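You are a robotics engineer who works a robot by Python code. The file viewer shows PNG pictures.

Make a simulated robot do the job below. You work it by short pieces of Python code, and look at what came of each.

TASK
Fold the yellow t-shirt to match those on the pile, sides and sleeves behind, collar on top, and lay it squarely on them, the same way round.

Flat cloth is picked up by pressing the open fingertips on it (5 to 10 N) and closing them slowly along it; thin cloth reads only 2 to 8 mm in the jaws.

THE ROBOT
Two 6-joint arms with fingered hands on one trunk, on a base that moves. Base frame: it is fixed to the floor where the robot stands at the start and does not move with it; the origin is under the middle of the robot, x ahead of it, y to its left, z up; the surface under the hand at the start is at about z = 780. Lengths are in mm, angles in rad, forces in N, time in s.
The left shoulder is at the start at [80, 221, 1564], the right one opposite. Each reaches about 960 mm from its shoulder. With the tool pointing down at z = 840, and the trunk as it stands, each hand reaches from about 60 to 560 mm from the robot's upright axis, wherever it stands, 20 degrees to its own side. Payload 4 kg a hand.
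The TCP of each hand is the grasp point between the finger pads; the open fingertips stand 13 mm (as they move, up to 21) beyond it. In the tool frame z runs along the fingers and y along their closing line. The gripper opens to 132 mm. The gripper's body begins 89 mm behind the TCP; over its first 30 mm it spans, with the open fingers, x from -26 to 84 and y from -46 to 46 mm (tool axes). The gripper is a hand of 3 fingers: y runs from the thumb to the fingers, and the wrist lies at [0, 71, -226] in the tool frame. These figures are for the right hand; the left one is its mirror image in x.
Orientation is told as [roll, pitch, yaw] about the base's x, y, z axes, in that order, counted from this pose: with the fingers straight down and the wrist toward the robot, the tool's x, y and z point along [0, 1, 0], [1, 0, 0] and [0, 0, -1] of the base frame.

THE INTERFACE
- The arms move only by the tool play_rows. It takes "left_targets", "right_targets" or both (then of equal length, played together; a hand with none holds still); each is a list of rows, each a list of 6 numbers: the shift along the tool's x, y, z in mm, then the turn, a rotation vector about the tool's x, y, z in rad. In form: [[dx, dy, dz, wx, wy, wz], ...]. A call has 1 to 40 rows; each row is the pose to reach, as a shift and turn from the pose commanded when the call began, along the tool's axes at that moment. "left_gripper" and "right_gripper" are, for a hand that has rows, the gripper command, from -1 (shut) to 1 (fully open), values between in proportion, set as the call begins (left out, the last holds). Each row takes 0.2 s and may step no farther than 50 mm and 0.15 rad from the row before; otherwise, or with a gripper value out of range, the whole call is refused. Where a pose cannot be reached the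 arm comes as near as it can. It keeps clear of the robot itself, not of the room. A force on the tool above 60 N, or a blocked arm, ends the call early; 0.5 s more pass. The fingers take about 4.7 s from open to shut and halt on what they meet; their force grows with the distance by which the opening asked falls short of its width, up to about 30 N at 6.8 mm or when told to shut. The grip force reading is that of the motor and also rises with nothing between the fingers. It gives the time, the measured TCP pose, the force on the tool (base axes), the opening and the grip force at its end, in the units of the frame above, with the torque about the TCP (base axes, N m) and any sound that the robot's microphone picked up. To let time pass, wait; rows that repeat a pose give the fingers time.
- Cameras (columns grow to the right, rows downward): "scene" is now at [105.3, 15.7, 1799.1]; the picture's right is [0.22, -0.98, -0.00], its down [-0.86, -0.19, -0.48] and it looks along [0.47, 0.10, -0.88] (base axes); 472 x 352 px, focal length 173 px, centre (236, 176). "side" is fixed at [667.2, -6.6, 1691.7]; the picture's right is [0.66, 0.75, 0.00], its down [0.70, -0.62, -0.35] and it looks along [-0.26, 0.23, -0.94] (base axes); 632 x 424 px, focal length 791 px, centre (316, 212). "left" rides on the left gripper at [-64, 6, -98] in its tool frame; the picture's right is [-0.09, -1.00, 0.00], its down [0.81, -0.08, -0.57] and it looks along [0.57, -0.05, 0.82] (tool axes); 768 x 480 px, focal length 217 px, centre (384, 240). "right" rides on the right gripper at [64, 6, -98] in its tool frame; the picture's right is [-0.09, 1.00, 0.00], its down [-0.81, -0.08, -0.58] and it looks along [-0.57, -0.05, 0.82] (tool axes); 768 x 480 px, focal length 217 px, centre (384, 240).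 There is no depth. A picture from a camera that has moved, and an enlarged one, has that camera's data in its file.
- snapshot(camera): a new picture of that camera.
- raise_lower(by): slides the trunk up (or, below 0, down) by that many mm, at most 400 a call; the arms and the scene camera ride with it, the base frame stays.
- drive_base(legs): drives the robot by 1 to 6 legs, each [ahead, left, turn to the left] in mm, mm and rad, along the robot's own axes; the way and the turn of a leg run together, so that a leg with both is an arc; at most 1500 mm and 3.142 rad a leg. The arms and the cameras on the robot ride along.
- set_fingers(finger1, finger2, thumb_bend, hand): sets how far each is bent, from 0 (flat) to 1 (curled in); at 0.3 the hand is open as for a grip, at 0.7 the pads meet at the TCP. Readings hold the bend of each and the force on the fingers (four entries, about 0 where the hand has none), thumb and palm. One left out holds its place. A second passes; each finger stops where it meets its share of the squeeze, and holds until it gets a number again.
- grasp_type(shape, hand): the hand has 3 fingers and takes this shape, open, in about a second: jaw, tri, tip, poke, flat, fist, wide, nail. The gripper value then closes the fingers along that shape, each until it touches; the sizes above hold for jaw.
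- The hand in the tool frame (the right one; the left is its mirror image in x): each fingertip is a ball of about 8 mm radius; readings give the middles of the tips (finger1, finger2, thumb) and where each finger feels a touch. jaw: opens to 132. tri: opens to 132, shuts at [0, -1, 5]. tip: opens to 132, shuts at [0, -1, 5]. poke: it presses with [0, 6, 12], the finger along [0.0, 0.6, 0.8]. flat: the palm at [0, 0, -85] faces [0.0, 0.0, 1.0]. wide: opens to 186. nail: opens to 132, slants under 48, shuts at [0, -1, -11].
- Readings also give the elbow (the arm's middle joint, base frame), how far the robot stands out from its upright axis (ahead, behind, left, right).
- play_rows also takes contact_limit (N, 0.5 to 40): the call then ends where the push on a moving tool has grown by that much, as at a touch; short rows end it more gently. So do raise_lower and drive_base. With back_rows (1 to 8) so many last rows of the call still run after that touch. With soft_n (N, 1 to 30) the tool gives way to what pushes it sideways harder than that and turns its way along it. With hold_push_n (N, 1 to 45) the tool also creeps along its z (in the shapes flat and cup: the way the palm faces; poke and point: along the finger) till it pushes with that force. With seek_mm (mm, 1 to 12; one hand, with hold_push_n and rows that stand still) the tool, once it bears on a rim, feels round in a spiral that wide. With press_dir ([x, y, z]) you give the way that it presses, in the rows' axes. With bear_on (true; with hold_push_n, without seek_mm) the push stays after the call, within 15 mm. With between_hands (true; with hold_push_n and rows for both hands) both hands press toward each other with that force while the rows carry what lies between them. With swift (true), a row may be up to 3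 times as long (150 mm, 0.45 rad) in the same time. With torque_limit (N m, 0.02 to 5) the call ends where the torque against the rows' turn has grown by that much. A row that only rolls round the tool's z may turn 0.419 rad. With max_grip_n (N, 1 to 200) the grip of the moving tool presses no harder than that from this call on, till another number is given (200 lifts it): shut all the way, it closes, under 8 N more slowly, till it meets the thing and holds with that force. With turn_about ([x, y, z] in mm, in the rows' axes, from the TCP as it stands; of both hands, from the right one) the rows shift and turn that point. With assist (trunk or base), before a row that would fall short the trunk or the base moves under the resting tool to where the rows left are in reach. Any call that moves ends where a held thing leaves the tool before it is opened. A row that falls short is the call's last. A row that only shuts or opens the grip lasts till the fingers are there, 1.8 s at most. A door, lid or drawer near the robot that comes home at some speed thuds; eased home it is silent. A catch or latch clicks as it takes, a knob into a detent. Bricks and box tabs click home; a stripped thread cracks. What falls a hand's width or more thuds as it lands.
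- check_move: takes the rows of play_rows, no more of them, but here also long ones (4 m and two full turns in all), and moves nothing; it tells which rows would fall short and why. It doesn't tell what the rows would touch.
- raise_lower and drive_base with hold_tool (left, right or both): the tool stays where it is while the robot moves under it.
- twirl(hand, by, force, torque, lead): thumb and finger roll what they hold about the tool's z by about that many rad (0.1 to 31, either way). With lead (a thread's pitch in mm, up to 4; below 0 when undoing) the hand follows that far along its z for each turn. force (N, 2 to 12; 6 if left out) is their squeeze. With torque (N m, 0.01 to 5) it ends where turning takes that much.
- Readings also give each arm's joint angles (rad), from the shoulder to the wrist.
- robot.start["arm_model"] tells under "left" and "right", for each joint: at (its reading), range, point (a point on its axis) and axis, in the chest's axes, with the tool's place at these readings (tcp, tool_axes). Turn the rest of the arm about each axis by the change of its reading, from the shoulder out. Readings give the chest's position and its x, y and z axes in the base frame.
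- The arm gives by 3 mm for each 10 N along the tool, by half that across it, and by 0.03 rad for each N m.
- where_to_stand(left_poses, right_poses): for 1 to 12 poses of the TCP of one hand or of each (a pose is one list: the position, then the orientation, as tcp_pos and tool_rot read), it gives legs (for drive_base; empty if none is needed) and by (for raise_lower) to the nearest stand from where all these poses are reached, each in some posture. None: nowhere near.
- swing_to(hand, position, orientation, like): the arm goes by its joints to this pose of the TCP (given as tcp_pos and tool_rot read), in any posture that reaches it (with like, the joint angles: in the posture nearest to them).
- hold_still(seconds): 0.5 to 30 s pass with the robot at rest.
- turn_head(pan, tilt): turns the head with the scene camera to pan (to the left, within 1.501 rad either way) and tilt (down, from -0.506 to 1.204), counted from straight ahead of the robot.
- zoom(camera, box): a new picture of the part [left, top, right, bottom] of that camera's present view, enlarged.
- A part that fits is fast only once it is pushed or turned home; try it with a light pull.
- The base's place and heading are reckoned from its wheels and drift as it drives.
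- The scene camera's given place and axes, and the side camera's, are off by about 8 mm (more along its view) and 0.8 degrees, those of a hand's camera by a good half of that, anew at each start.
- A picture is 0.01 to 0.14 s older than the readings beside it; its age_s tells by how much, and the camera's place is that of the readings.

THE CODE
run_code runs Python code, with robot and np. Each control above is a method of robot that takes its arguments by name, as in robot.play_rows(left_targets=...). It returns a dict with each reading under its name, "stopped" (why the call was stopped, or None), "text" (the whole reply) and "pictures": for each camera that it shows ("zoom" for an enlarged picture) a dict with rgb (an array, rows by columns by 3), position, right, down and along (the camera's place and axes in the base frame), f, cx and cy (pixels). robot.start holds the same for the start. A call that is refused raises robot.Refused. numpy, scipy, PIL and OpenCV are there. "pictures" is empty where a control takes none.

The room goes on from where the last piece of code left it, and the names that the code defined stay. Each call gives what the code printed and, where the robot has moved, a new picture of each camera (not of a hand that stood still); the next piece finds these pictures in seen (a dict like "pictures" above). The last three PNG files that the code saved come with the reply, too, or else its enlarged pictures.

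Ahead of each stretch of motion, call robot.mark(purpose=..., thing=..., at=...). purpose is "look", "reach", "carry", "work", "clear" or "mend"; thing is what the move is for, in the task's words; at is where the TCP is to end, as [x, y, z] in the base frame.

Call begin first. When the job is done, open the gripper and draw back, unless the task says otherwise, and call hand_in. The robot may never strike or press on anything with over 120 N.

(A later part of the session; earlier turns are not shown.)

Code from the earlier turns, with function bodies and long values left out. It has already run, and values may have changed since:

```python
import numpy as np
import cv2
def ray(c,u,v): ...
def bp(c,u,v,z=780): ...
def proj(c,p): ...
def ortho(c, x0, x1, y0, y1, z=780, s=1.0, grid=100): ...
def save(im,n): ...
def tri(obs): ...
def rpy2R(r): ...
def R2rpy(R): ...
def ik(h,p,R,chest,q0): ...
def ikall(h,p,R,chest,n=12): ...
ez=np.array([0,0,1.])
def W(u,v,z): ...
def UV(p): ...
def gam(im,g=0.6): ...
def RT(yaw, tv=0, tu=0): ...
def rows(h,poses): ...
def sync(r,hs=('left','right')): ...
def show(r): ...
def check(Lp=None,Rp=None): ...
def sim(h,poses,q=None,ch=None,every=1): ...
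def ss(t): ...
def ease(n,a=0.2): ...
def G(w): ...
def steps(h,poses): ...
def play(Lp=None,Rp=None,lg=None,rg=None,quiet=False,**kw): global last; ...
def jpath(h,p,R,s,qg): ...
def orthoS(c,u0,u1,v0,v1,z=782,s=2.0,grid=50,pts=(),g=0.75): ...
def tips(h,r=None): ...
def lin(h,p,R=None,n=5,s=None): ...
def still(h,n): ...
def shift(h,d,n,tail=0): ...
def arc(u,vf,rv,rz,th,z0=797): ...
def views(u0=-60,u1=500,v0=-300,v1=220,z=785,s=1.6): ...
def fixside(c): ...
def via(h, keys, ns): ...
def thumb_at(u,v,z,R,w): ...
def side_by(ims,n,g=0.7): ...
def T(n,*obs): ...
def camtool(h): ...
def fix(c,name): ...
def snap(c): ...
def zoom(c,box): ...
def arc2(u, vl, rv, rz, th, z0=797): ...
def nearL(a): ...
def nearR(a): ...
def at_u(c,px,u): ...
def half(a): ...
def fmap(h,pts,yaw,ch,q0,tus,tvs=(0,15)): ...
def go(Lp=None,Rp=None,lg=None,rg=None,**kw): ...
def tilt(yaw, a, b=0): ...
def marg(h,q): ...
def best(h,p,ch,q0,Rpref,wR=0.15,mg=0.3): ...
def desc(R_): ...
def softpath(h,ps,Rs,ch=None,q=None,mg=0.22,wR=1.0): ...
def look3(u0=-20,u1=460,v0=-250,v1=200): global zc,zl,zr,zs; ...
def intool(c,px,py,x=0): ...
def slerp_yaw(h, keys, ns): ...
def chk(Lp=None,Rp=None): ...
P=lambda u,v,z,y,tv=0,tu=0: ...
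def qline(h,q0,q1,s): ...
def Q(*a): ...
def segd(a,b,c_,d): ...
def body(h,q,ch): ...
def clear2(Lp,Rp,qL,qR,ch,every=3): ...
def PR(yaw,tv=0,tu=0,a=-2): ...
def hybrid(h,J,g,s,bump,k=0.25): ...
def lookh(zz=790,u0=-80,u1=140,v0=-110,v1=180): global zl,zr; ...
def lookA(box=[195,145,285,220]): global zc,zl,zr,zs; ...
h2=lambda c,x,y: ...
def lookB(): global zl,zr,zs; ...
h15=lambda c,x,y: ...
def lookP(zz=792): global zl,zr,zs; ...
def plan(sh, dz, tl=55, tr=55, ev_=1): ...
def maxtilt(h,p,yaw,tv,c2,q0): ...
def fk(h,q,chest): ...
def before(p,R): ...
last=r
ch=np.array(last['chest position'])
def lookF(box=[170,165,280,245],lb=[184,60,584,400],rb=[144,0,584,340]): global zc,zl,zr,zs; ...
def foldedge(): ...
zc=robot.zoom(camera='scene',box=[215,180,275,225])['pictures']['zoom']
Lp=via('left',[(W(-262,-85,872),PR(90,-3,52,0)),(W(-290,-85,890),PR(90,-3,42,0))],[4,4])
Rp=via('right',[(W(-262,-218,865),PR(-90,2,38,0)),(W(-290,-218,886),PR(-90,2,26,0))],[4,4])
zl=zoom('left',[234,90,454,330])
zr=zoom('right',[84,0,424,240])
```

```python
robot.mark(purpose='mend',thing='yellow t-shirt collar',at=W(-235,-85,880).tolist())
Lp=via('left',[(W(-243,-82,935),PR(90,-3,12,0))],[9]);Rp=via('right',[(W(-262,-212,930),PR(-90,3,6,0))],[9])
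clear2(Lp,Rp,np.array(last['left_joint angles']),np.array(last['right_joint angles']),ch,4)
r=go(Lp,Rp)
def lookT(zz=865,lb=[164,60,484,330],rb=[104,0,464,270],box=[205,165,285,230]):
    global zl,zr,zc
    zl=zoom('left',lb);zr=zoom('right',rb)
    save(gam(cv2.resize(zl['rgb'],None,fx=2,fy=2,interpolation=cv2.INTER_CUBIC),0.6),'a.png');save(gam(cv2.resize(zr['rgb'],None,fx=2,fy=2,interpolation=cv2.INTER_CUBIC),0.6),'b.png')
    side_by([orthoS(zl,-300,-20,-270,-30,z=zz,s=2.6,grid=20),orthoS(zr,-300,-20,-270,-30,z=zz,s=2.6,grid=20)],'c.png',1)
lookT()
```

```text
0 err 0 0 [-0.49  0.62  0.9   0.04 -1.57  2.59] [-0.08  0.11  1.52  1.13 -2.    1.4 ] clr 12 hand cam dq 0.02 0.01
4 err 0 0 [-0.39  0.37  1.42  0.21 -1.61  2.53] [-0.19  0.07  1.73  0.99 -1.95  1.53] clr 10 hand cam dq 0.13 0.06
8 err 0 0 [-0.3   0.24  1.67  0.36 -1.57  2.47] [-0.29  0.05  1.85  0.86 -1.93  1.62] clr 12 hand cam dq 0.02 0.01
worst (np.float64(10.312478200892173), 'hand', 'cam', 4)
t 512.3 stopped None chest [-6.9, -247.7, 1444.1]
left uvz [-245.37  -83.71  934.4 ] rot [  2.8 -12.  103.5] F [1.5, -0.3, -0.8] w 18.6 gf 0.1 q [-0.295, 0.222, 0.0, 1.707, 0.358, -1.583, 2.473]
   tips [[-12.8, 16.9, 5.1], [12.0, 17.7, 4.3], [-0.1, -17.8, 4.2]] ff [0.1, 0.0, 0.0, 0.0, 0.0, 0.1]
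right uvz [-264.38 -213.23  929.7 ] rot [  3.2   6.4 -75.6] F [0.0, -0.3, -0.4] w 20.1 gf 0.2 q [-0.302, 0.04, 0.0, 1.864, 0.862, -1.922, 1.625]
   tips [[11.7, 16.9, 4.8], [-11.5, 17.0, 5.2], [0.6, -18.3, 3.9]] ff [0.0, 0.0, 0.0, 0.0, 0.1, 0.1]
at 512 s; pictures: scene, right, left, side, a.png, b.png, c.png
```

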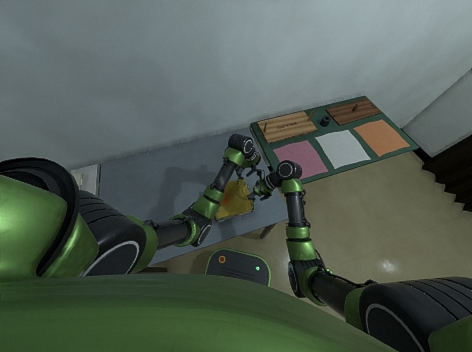

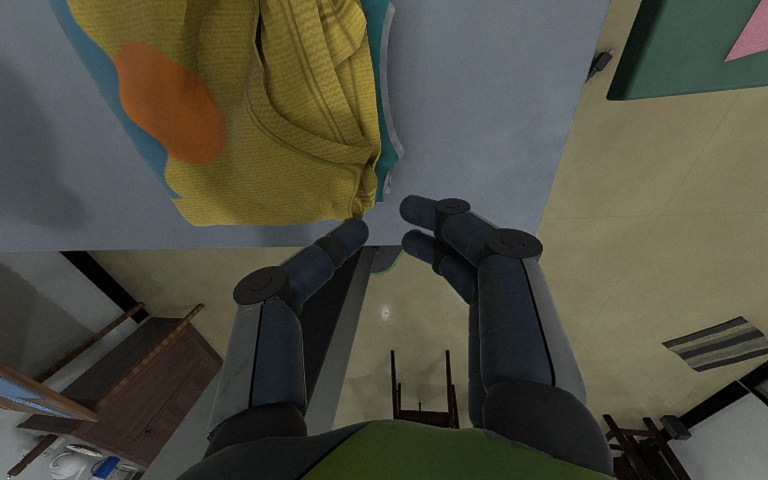

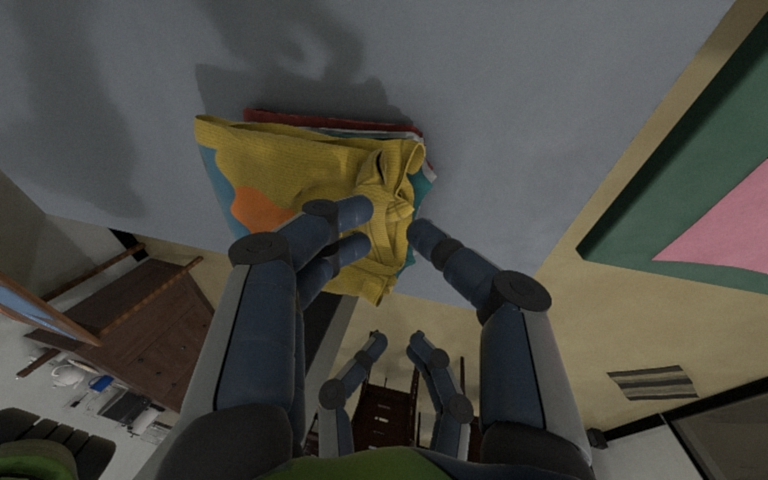

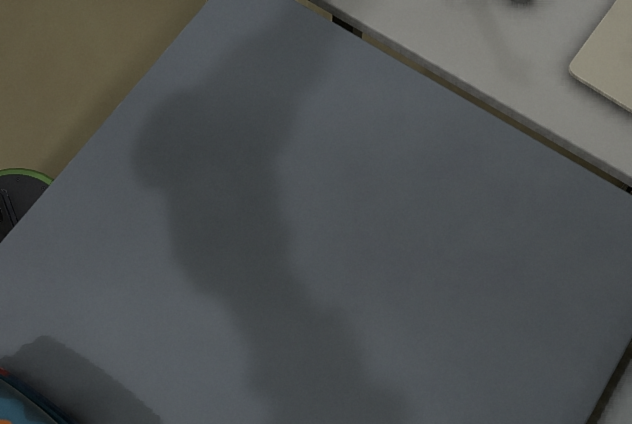

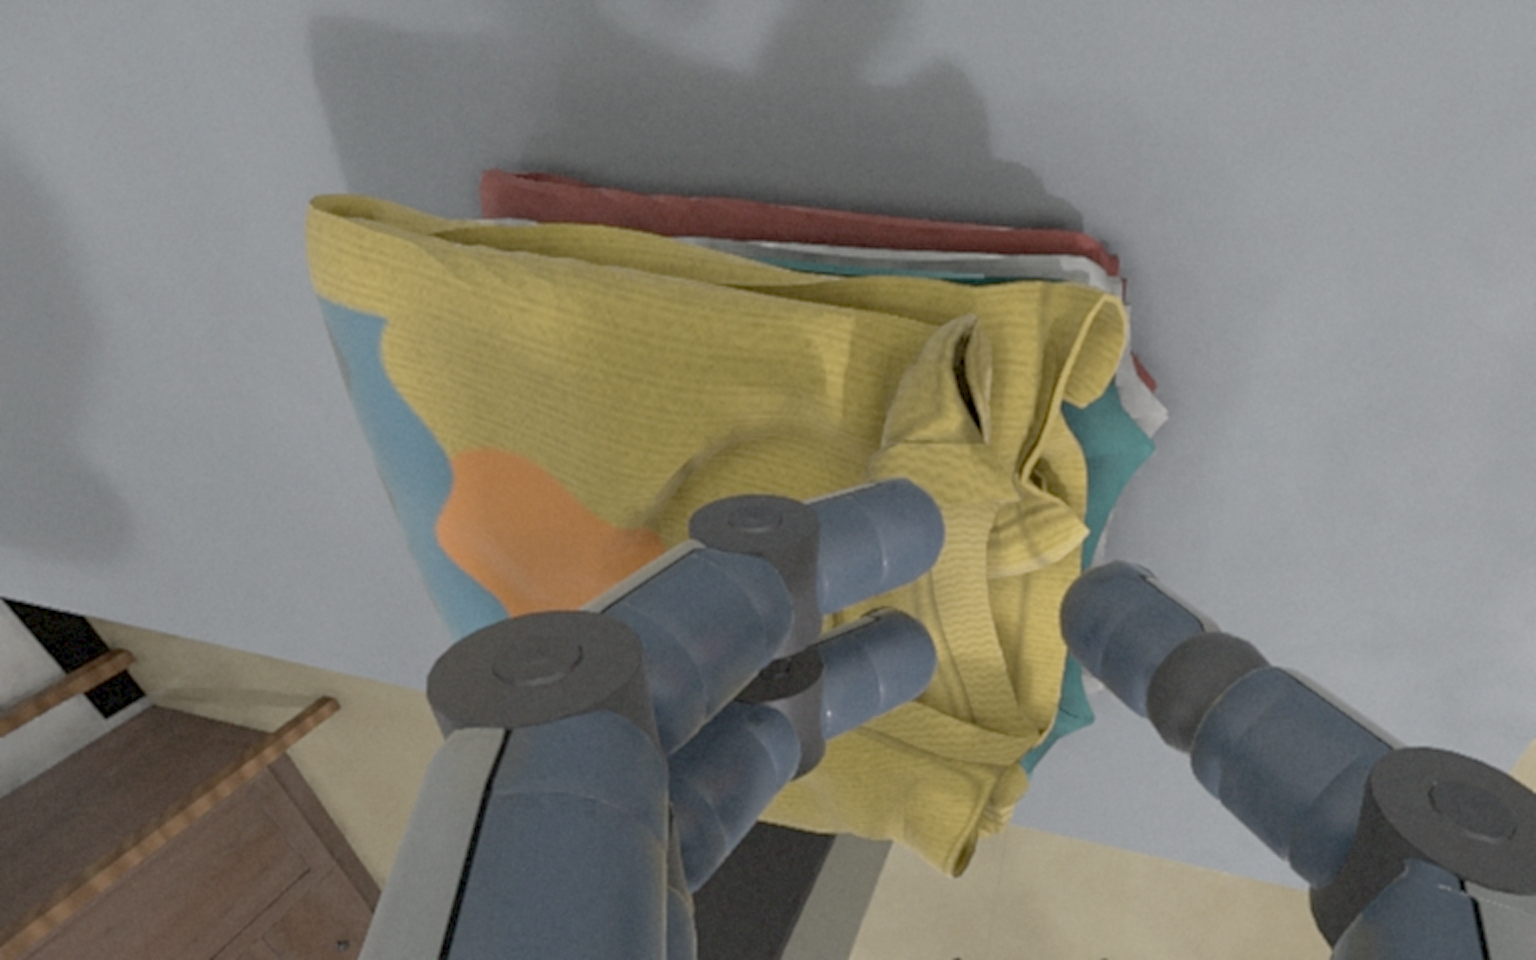

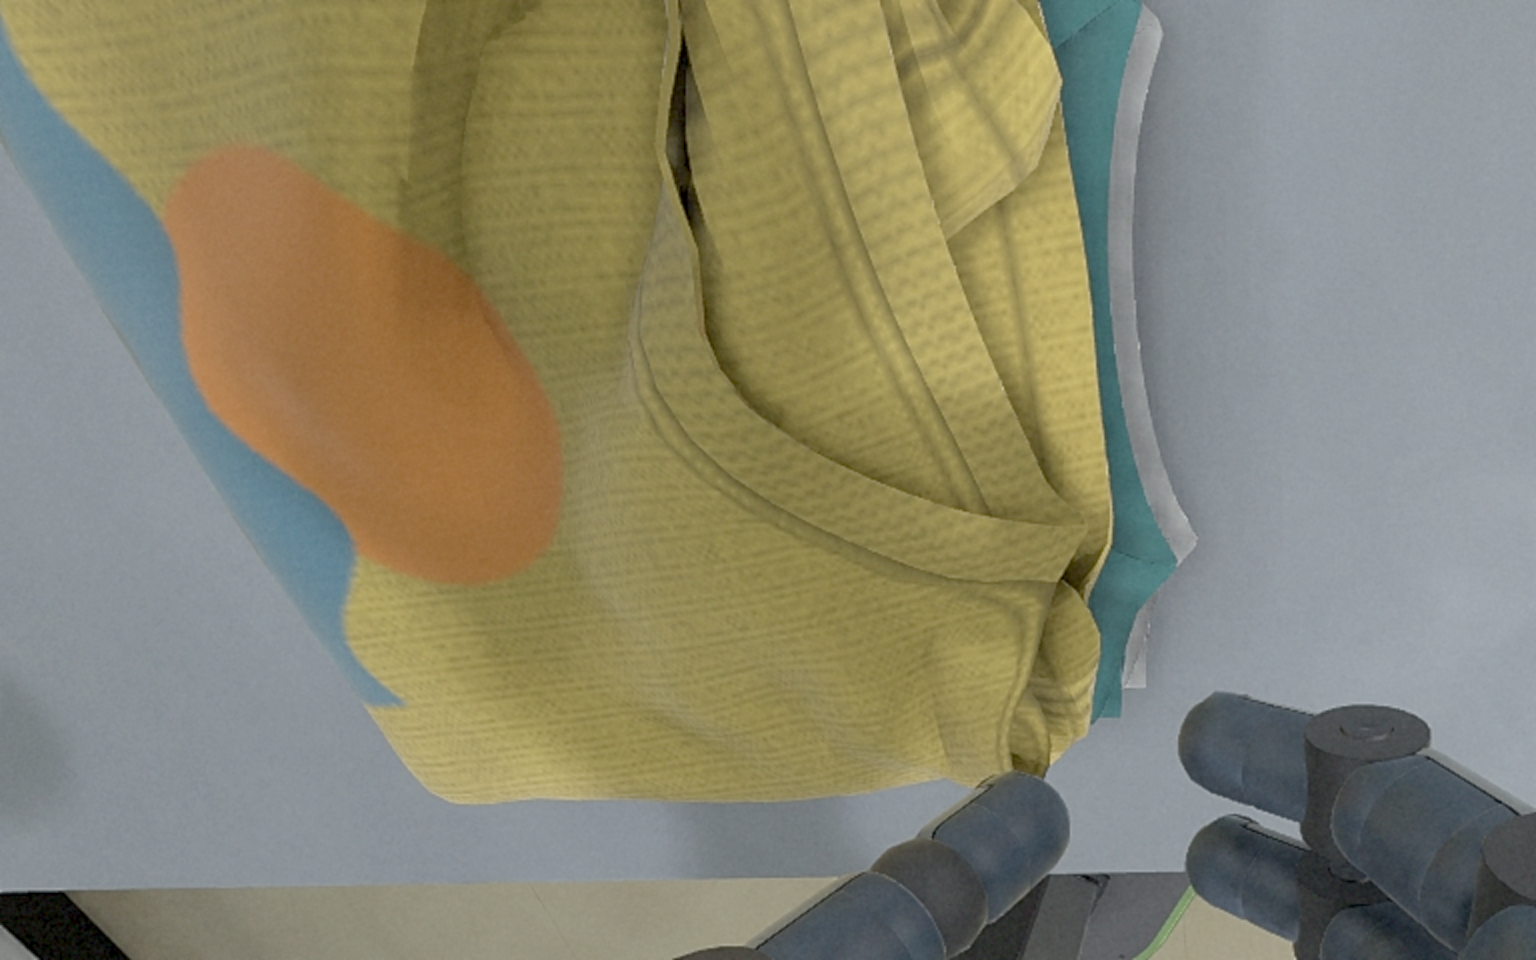

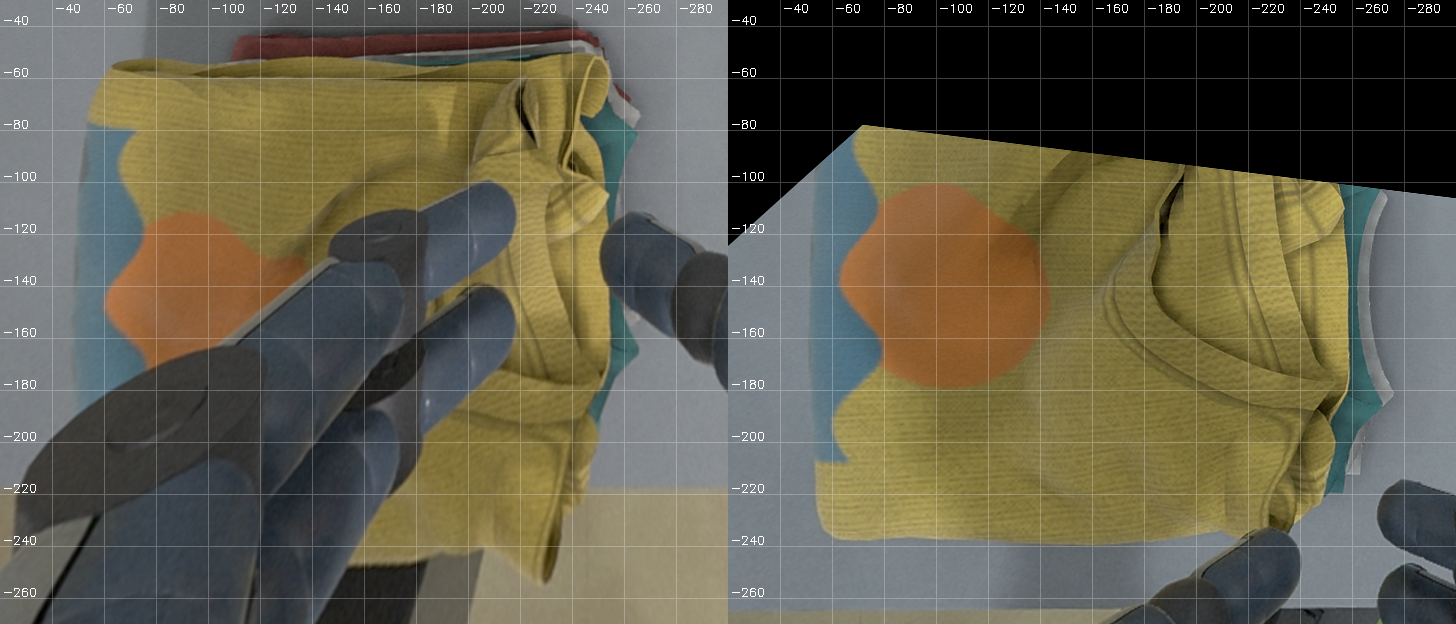

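```python
for n_,px in [('far shoulder',(972,316)),('seam a',(890,443)),('seam b',(987,443)),('neck tip',(1020,497)),('hem corner',(1105,297)),('hem loop',(1080,405)),('fold far',(322,197))]:
    print(n_,[UV(bp(zl,px[0]/2,px[1]/2,z)).round().tolist() for z in (845,855,865,875,885,895)])
T('flap tip',h2(zl,1088,530),h2(zr,1060,80))
T('flap/collar',h2(zl,988,580),h2(zr,945,238))
T('near neck',h2(zl,1040,740),h2(zr,1085,525))
T('near seam',h2(zl,1015,766),h2(zr,1062,582))
T('sun far',h2(zl,490,450),h2(zr,240,145))
T('sun tip',h2(zl,438,525),h2(zr,182,330))
T('wave',h2(zl,452,470),h2(zr,162,222))
zl2=zoom('left',[330,130,450,240]);save(gam(cv2.resize(zl2['rgb'],None,fx=2,fy=2,interpolation=cv2.INTER_CUBIC),0.65),'a.png')
zc=robot.zoom(camera='scene',box=[210,170,270,225])['pictures']['zoom']
save(gam(cv2.resize(zc['rgb'],None,fx=2.5,fy=2.5,interpolation=cv2.INTER_CUBIC),0.7),'c.png')
```

```text
far shoulder [[-218.0, -65.0, 845.0], [-220.0, -62.0, 855.0], [-222.0, -59.0, 865.0], [-224.0, -57.0, 875.0], [-226.0, -54.0, 885.0], [-228.0, -51.0, 895.0]]
seam a [[-198.0, -100.0, 845.0], [-201.0, -95.0, 855.0], [-204.0, -91.0, 865.0], [-207.0, -86.0, 875.0], [-210.0, -82.0, 885.0], [-213.0, -77.0, 895.0]]
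seam b [[-224.0, -96.0, 845.0], [-226.0, -91.0, 855.0], [-227.0, -87.0, 865.0], [-229.0, -82.0, 875.0], [-231.0, -78.0, 885.0], [-233.0, -74.0, 895.0]]
neck tip [[-234.0, -109.0, 845.0], [-235.0, -104.0, 855.0], [-237.0, -99.0, 865.0], [-238.0, -94.0, 875.0], [-239.0, -89.0, 885.0], [-240.0, -84.0, 895.0]]
hem corner [[-248.0, -57.0, 845.0], [-248.0, -54.0, 855.0], [-249.0, -52.0, 865.0], [-249.0, -50.0, 875.0], [-250.0, -48.0, 885.0], [-250.0, -45.0, 895.0]]
hem loop [[-246.0, -82.0, 845.0], [-247.0, -78.0, 855.0], [-247.0, -75.0, 865.0], [-248.0, -71.0, 875.0], [-248.0, -67.0, 885.0], [-249.0, -64.0, 895.0]]
fold far [[-44.0, -59.0, 845.0], [-56.0, -56.0, 855.0], [-67.0, -54.0, 865.0], [-78.0, -52.0, 875.0], [-90.0, -49.0, 885.0], [-101.0, -47.0, 895.0]]
flap tip [-254.81 -108.38  857.8 ] [1.0, 1.0]
flap/collar [-231.08 -127.13  860.1 ] [1.0, 1.0]
near neck [-252.19 -177.03  864.8 ] [0.8, 0.8]
near seam [-246.21 -187.59  867.3 ] [0.9, 0.9]
sun far [-108.53 -103.13  876.5 ] [5.0, 5.0]
sun tip [ -84.06 -127.68  880.5 ] [2.2, 2.2]
wave [ -90.94 -111.89  877.6 ] [1.5, 1.5]
at 512 s; pictures: a.png, c.png
```

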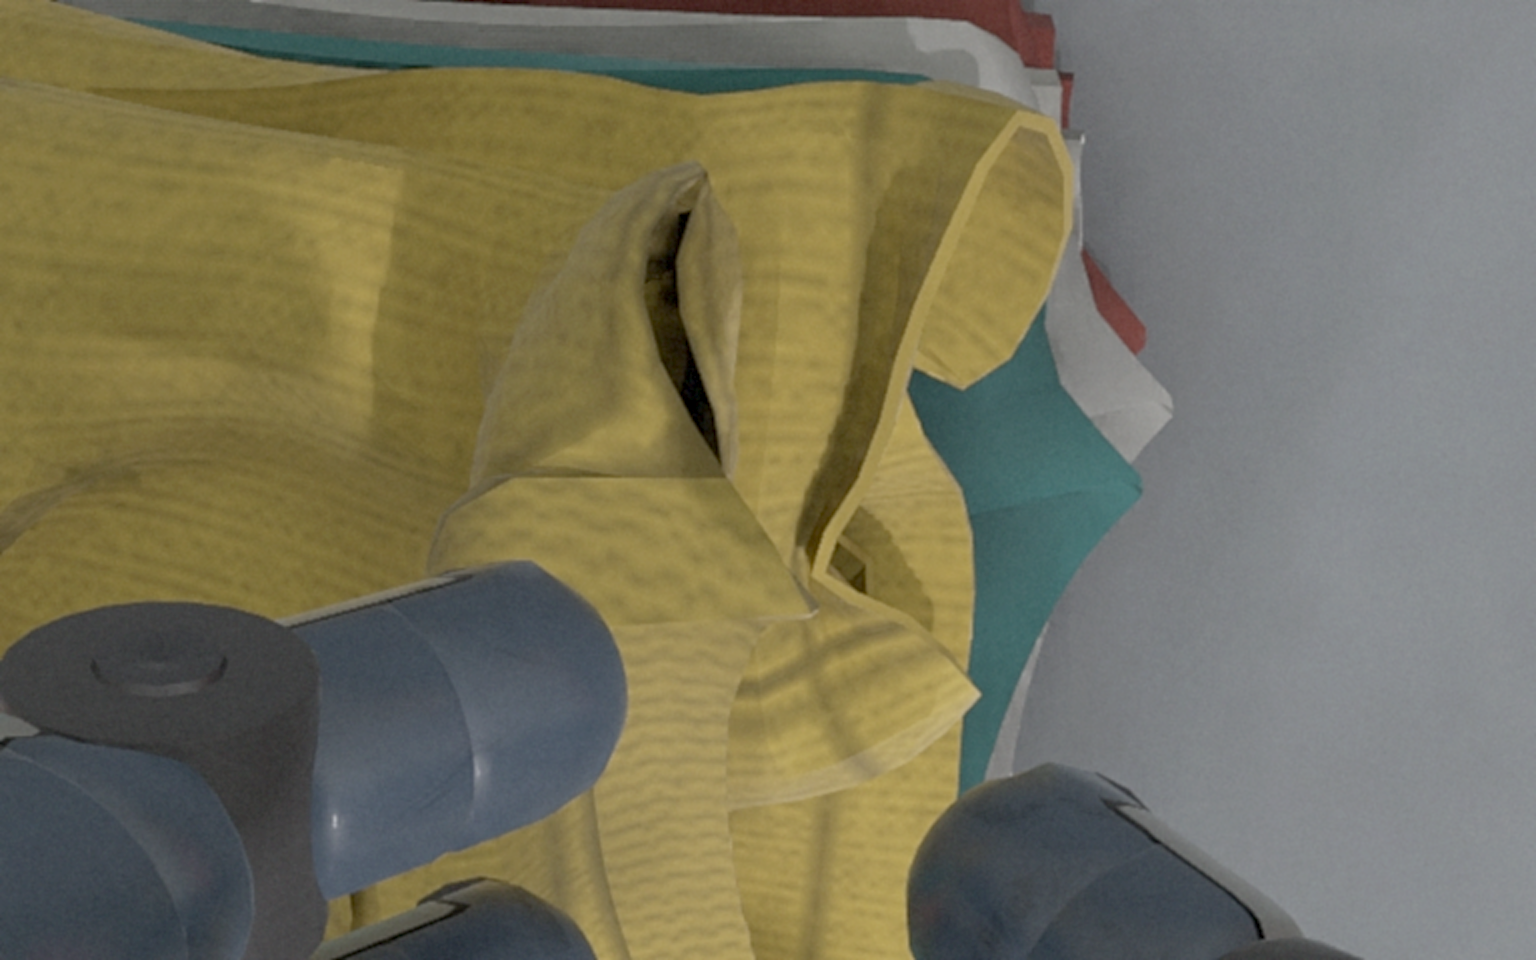

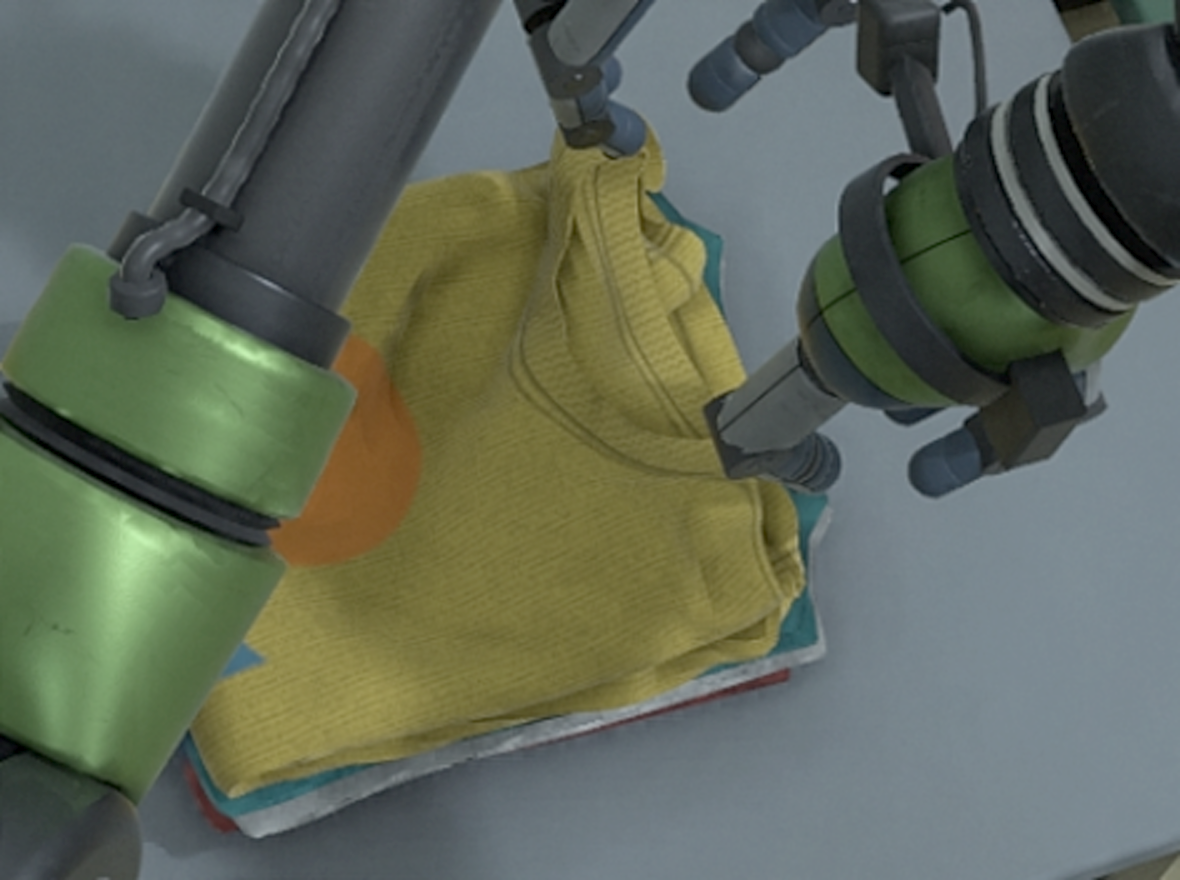

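```python
Lp=via('left',[(W(-258,-79,912),PR(90,-3,40,0)),(W(-246,-79,895),PR(90,-3,50,0)),(W(-227,-79,884),PR(90,-3,50,0))],[6,3,4])
clear2(Lp,still('right',len(Lp)),np.array(last['left_joint angles']),np.array(last['right_joint angles']),ch,4)
r=go(Lp,None,lg=G(22))
print(tips('left').round())
zl=zoom('left',[300,150,480,330]);save(gam(cv2.resize(zl['rgb'],None,fx=1.5,fy=1.5,interpolation=cv2.INTER_CUBIC),0.6),'a.png')
zc=robot.zoom(camera='scene',box=[215,165,275,215])['pictures']['zoom']
save(gam(cv2.resize(zc['rgb'],None,fx=2,fy=2,interpolation=cv2.INTER_CUBIC),0.7),'c.png')
```

```text
0 err 0 0 [-0.31  0.25  1.65  0.34 -1.59  2.48] [-0.29  0.05  1.85  0.86 -1.93  1.62] clr 11 hand cam dq 0.06 0.02
4 err 0 0 [-0.43  0.47  1.25  0.09 -1.68  2.54] [-0.29  0.05  1.85  0.86 -1.93  1.62] clr 23 hand cam dq 0.13 0.00
8 err 0 0 [-0.47  0.61  0.88 -0.05 -1.67  2.57] [-0.29  0.05  1.85  0.86 -1.93  1.62] clr -5 fore cam dq 0.04 0.00
12 err 0 0 [-0.46  0.55  0.94 -0.05 -1.67  2.55] [-0.29  0.05  1.85  0.86 -1.93  1.62] clr -14 fore cam dq 0.01 0.00
worst (np.float64(-13.916731690460622), 'fore', 'cam', 12)
left hand would fall short: row 9, 10, 11, 12, 13 (row 9: the arm would meet the other arm; short by 4.0 mm and 0.017 rad; the last pose is in reach with the trunk moved by -50.0 mm; with assist the robot looks for a place from which the rows are in reach)
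left fingertips at the last pose, as now bent (base frame): [[513.0, -296.0, 893.0], [490.0, -301.0, 894.0], [506.0, -321.0, 868.0]]
[[-228.  -71.  932.]
 [-227.  -96.  934.]
 [-262.  -84.  927.]]
at 512 s; pictures: scene, side, a.png, c.png
```

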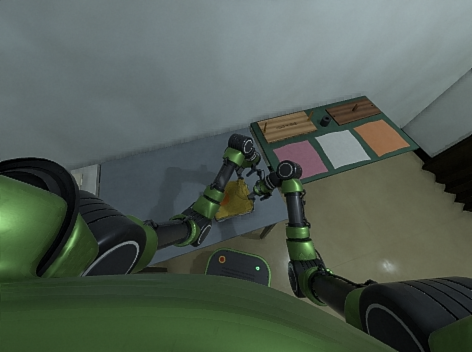

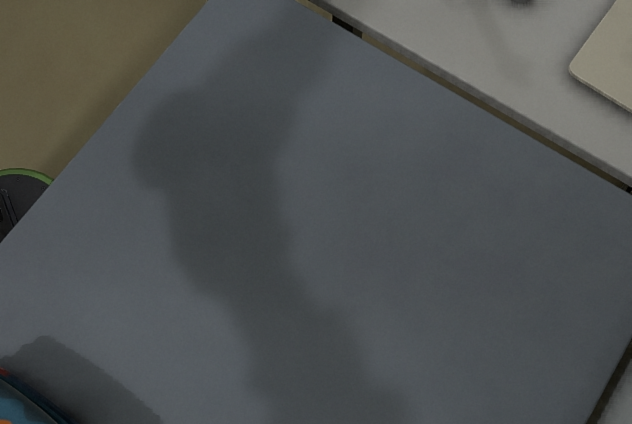

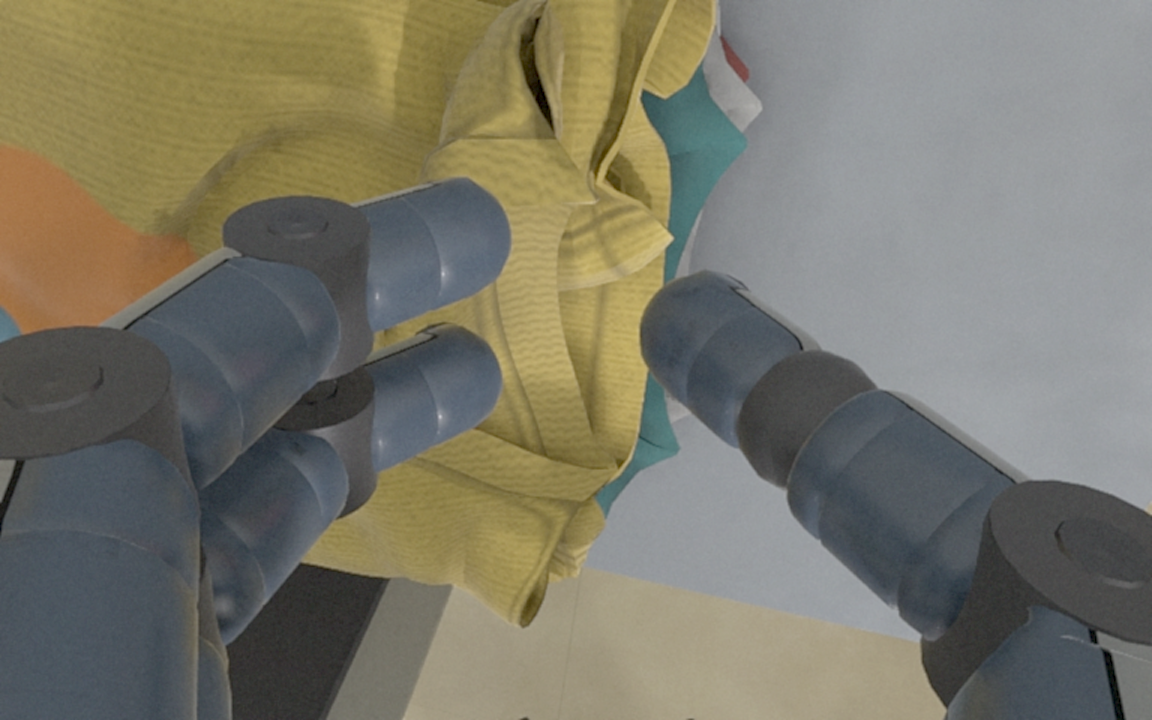

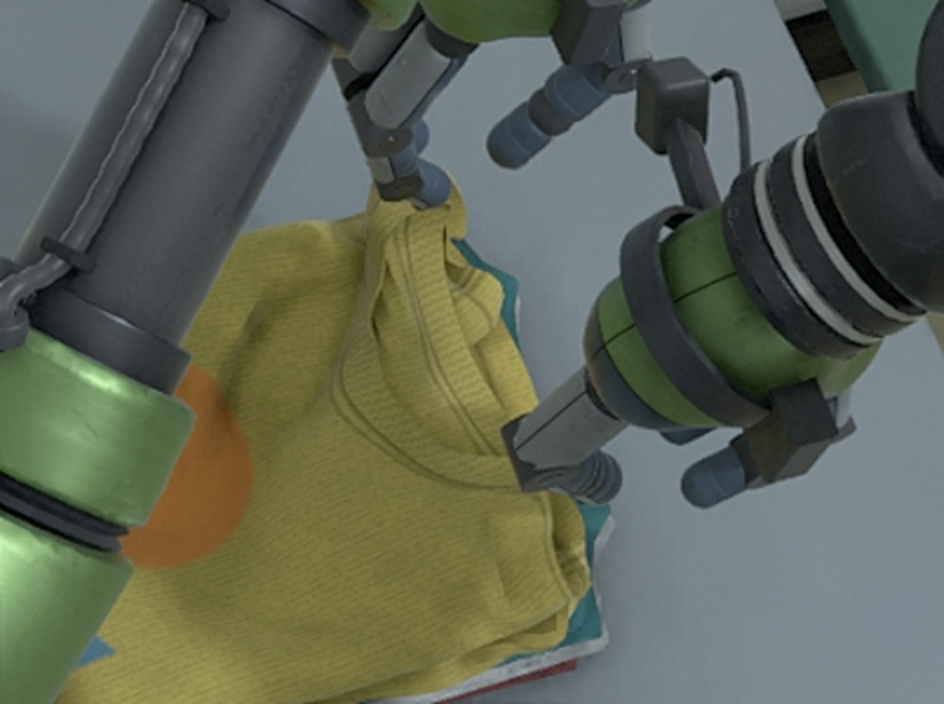

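```python
Lp=via('left',[(W(-258,-79,914),PR(90,-3,38,0)),(W(-246,-79,896),PR(90,-3,48,0)),(W(-226,-79,885),PR(90,-3,48,0))],[7,3,4])
Rp=via('right',[(W(-225,-209,903),PR(-90,4,30,0)),(W(-213,-207,890),PR(-90,3,36,0)),(W(-210,-207,879),PR(-90,2,36,0))],[6,4,4])
clear2(Lp,Rp,np.array(last['left_joint angles']),np.array(last['right_joint angles']),ch,3)
r=go(Lp,Rp,lg=G(22))
print(tips('left').round(),tips('right').round())
def lookG():
    global zl,zr,zc
    zl=zoom('left',[270,100,500,380]);save(gam(cv2.resize(zl['rgb'],None,fx=2,fy=2,interpolation=cv2.INTER_CUBIC),0.6),'a.png')
    zr=zoom('right',[164,0,524,290]);save(gam(cv2.resize(zr['rgb'],None,fx=1.5,fy=1.5,interpolation=cv2.INTER_CUBIC),0.6),'b.png')
    zc=robot.zoom(camera='scene',box=[210,170,275,225])['pictures']['zoom']
    save(gam(cv2.resize(zc['rgb'],None,fx=2,fy=2,interpolation=cv2.INTER_CUBIC),0.7),'c.png')
lookG()
```

```text
0 err 0 0 [-0.3   0.25  1.66  0.35 -1.58  2.48] [-0.28  0.05  1.84  0.88 -1.93  1.61] clr 11 hand cam dq 0.05 0.03
3 err 0 0 [-0.37  0.36  1.47  0.21 -1.65  2.52] [-0.21  0.06  1.69  1.11 -1.9   1.53] clr 12 hand cam dq 0.08 0.08
6 err 0 0 [-0.44  0.5   1.18  0.07 -1.69  2.55] [-0.19  0.08  1.54  1.26 -1.89  1.45] clr 16 hand cam dq 0.09 0.04
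9 err 0 0 [-0.47  0.58  0.94 -0.03 -1.67  2.56] [-0.19  0.09  1.45  1.31 -1.89  1.42] clr 16 hand cam dq 0.04 0.02
12 err 0 0 [-0.45  0.53  1.   -0.03 -1.68  2.54] [-0.19  0.1   1.42  1.3  -1.87  1.4 ] clr 9 hand cam dq 0.02 0.01
13 err 0 0 [-0.45  0.52  1.01 -0.03 -1.68  2.54] [-0.2   0.1   1.41  1.3  -1.87  1.4 ] clr 9 hand cam dq 0.01 0.00
worst (np.float64(8.686381794151316), 'hand', 'cam', 13)
t 515.5 stopped None chest [-6.7, -248.2, 1444.1]
left uvz [-228.89  -80.36  885.1 ] rot [  4.2 -47.9 101.2] F [-0.7, -0.5, 0.5] w 22.0 gf 0.3 q [-0.445, 0.496, 0.0, 1.061, -0.038, -1.698, 2.545]
   tips [[-11.8, 19.7, 5.7], [12.3, 18.3, 5.6], [0.4, -20.0, 3.6]] ff [0.1, 0.1, 0.0, 0.1, 0.0, 0.1]
right uvz [-212.73 -208.21  879.6 ] rot [  2.9  36.2 -74.2] F [1.5, -1.8, 1.4] w 20.1 gf 0.1 q [-0.204, 0.089, 0.0, 1.438, 1.304, -1.864, 1.403]
   tips [[11.7, 16.9, 4.8], [-11.5, 17.0, 5.2], [0.6, -18.3, 3.9]] ff [0.1, 0.0, 0.1, 0.0, 0.0, 0.0]
[[-211.  -68.  895.]
 [-212.  -92.  896.]
 [-240.  -82.  868.]] [[-224. -196.  866.]
 [-223. -219.  865.]
 [-196. -208.  887.]]
at 516 s; pictures: scene, right, left, side, a.png, b.png, c.png
```

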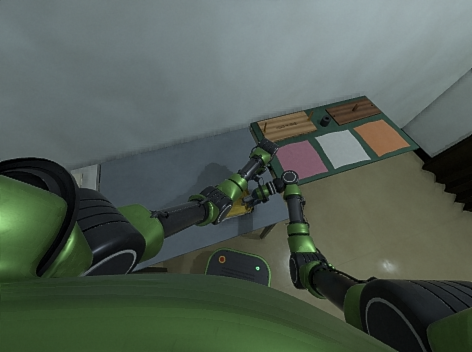

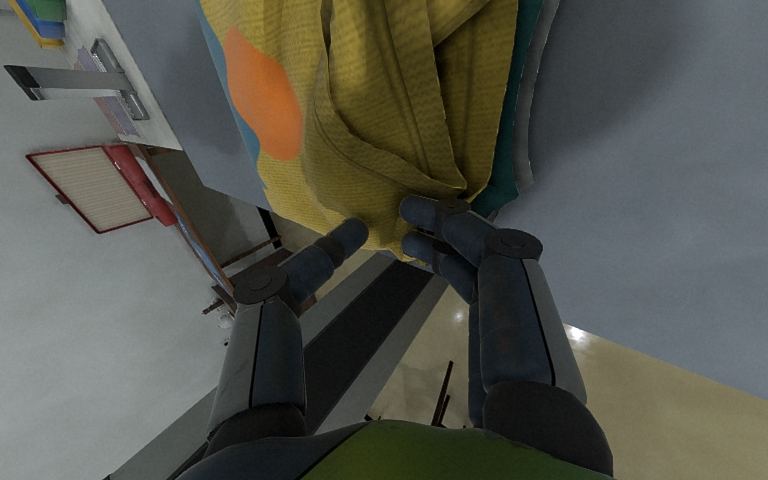

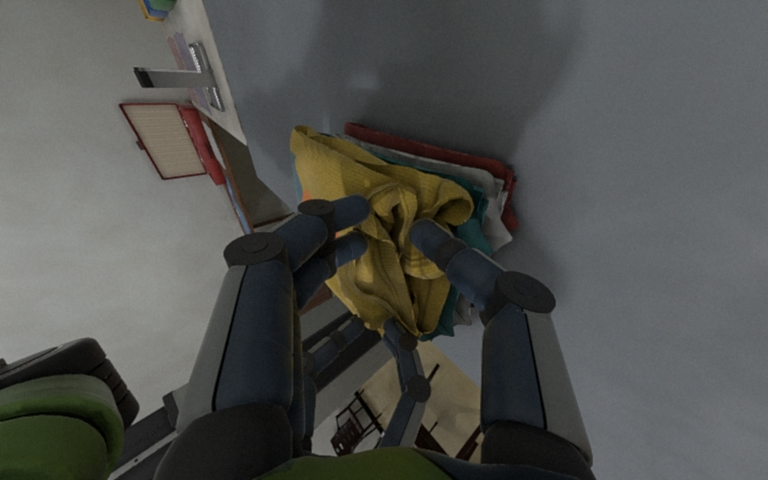

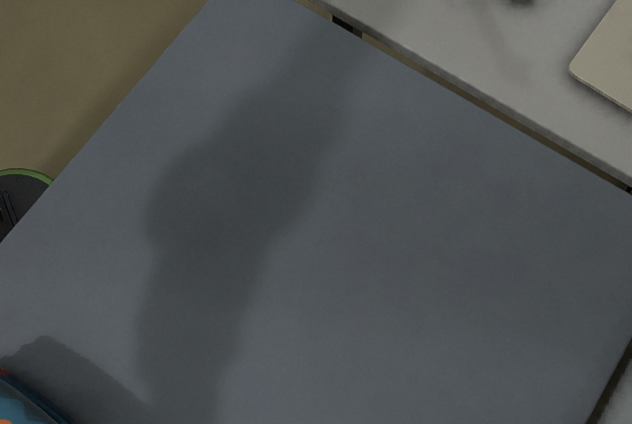

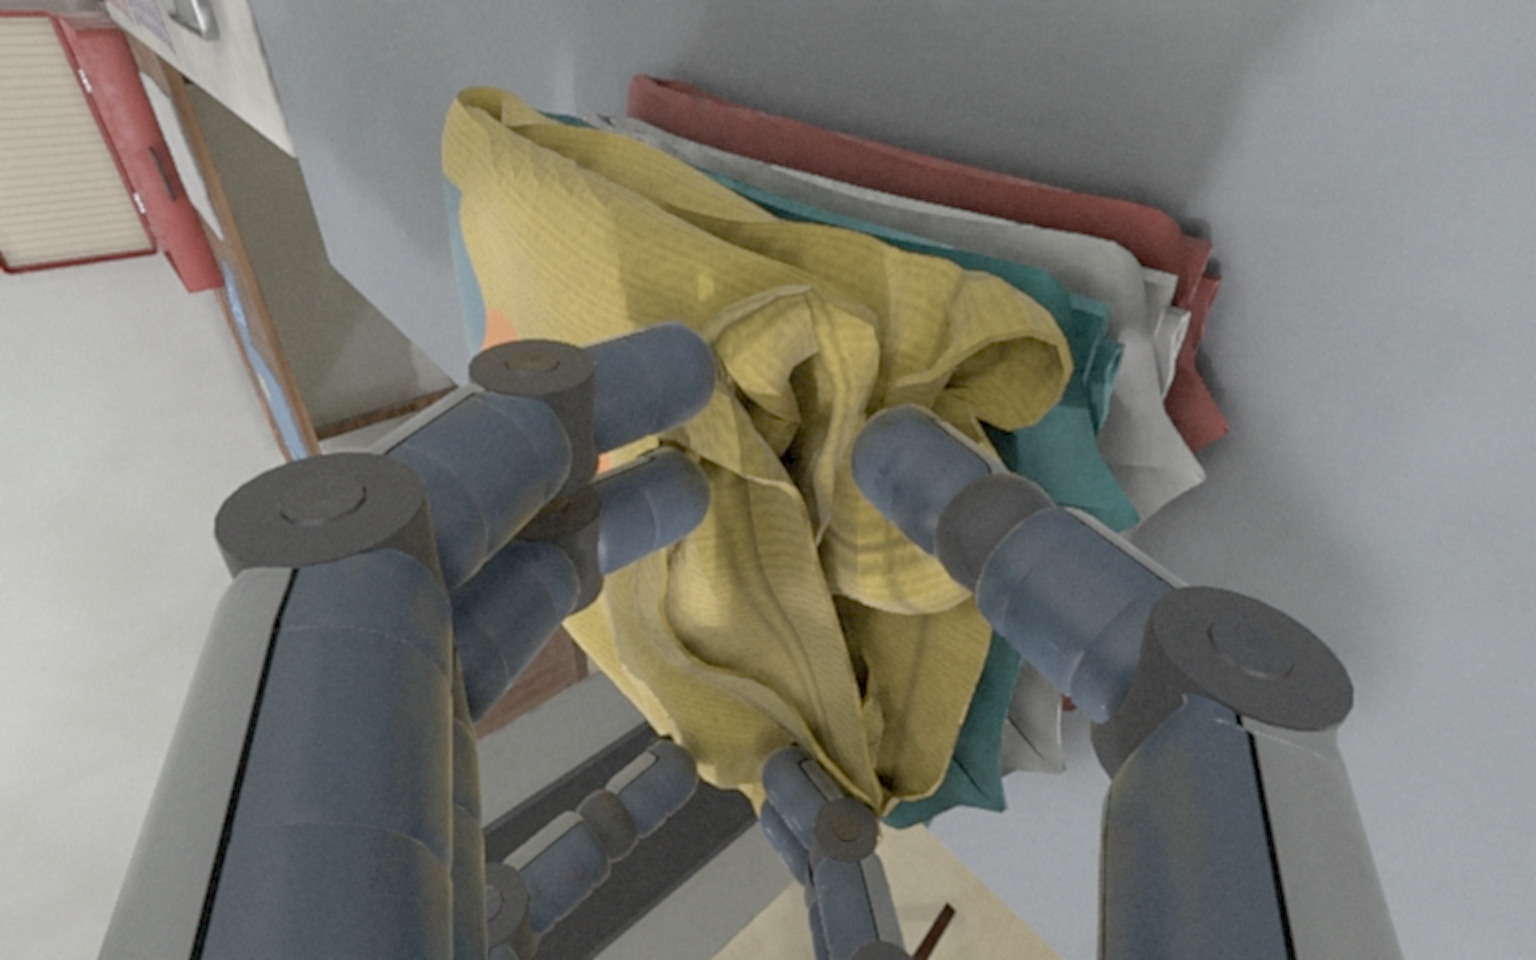

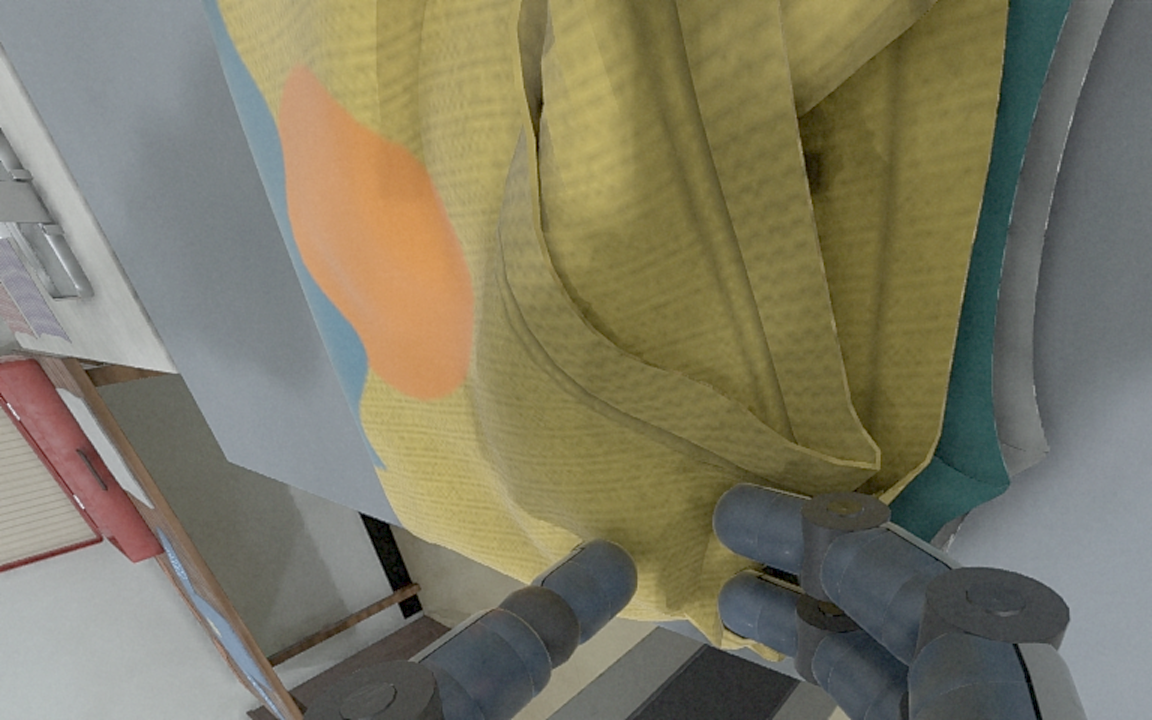

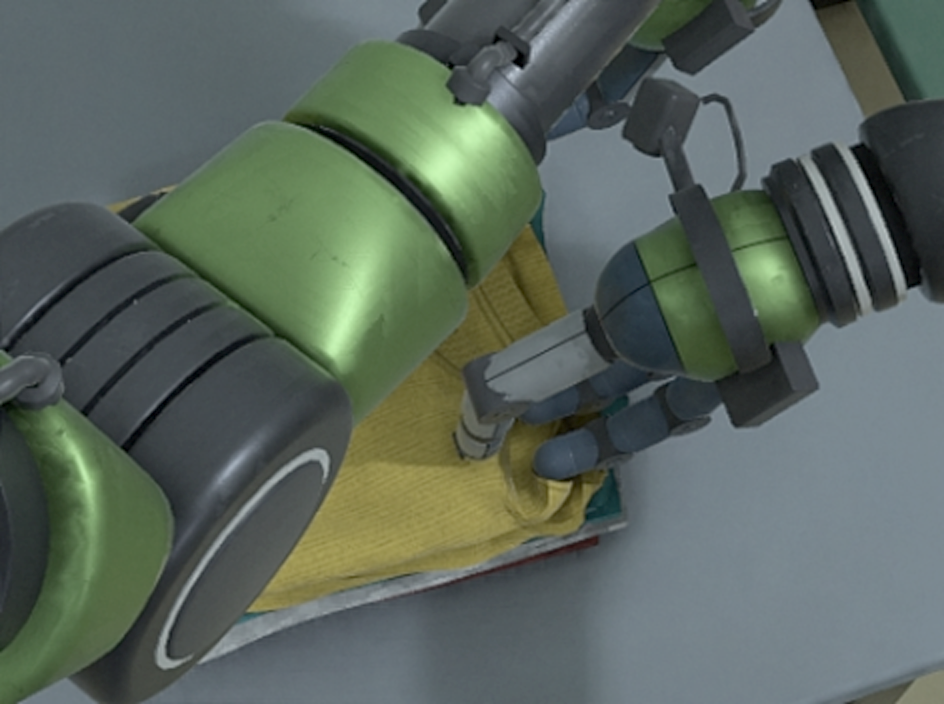

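```python
print(proj(zl,W(-239,-87,890))*2,proj(zl,np.array(last['left_tcp_pos']))*2)
pL=np.array(last['left_tcp_pos']);RL=rpy2R(last['left_tool_rot'])
for n_,px in [('neck tip',(797,488)),('seam b',(735,400)),('shoulder corner',(808,288)),('flap edge',(865,340)),('flap low',(815,545))]:
    print(n_,[(UV(bp(zl,px[0]/2,px[1]/2,z)).round().tolist(),(RL.T@(bp(zl,px[0]/2,px[1]/2,z)-pL)).round().tolist()) for z in (865,875,885)])
zl=zoom('left',[335,170,445,290]);save(gam(cv2.resize(zl['rgb'],None,fx=2,fy=2,interpolation=cv2.INTER_CUBIC),0.65),'a.png')
```

```text
[811.07 533.9 ] [792.38 457.77]
neck tip [([-212.0, -106.0, 865.0], [25.0, -5.0, 27.0]), ([-221.0, -96.0, 875.0], [15.0, -3.0, 13.0]), ([-230.0, -86.0, 885.0], [5.0, -1.0, -1.0])]
seam b [([-191.0, -95.0, 865.0], [14.0, 10.0, 42.0]), ([-203.0, -86.0, 875.0], [5.0, 10.0, 26.0]), ([-214.0, -77.0, 885.0], [-4.0, 10.0, 11.0])]
shoulder corner [([-210.0, -63.0, 865.0], [-18.0, -2.0, 27.0]), ([-219.0, -57.0, 875.0], [-23.0, -0.0, 13.0]), ([-229.0, -52.0, 885.0], [-29.0, 1.0, -1.0])]
flap edge [([-224.0, -67.0, 865.0], [-14.0, -11.0, 17.0]), ([-232.0, -61.0, 875.0], [-20.0, -9.0, 4.0]), ([-240.0, -55.0, 885.0], [-25.0, -7.0, -9.0])]
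flap low [([-219.0, -118.0, 865.0], [36.0, -10.0, 22.0]), ([-227.0, -106.0, 875.0], [25.0, -7.0, 9.0]), ([-236.0, -94.0, 885.0], [14.0, -5.0, -5.0])]
at 516 s; pictures: a.png
```

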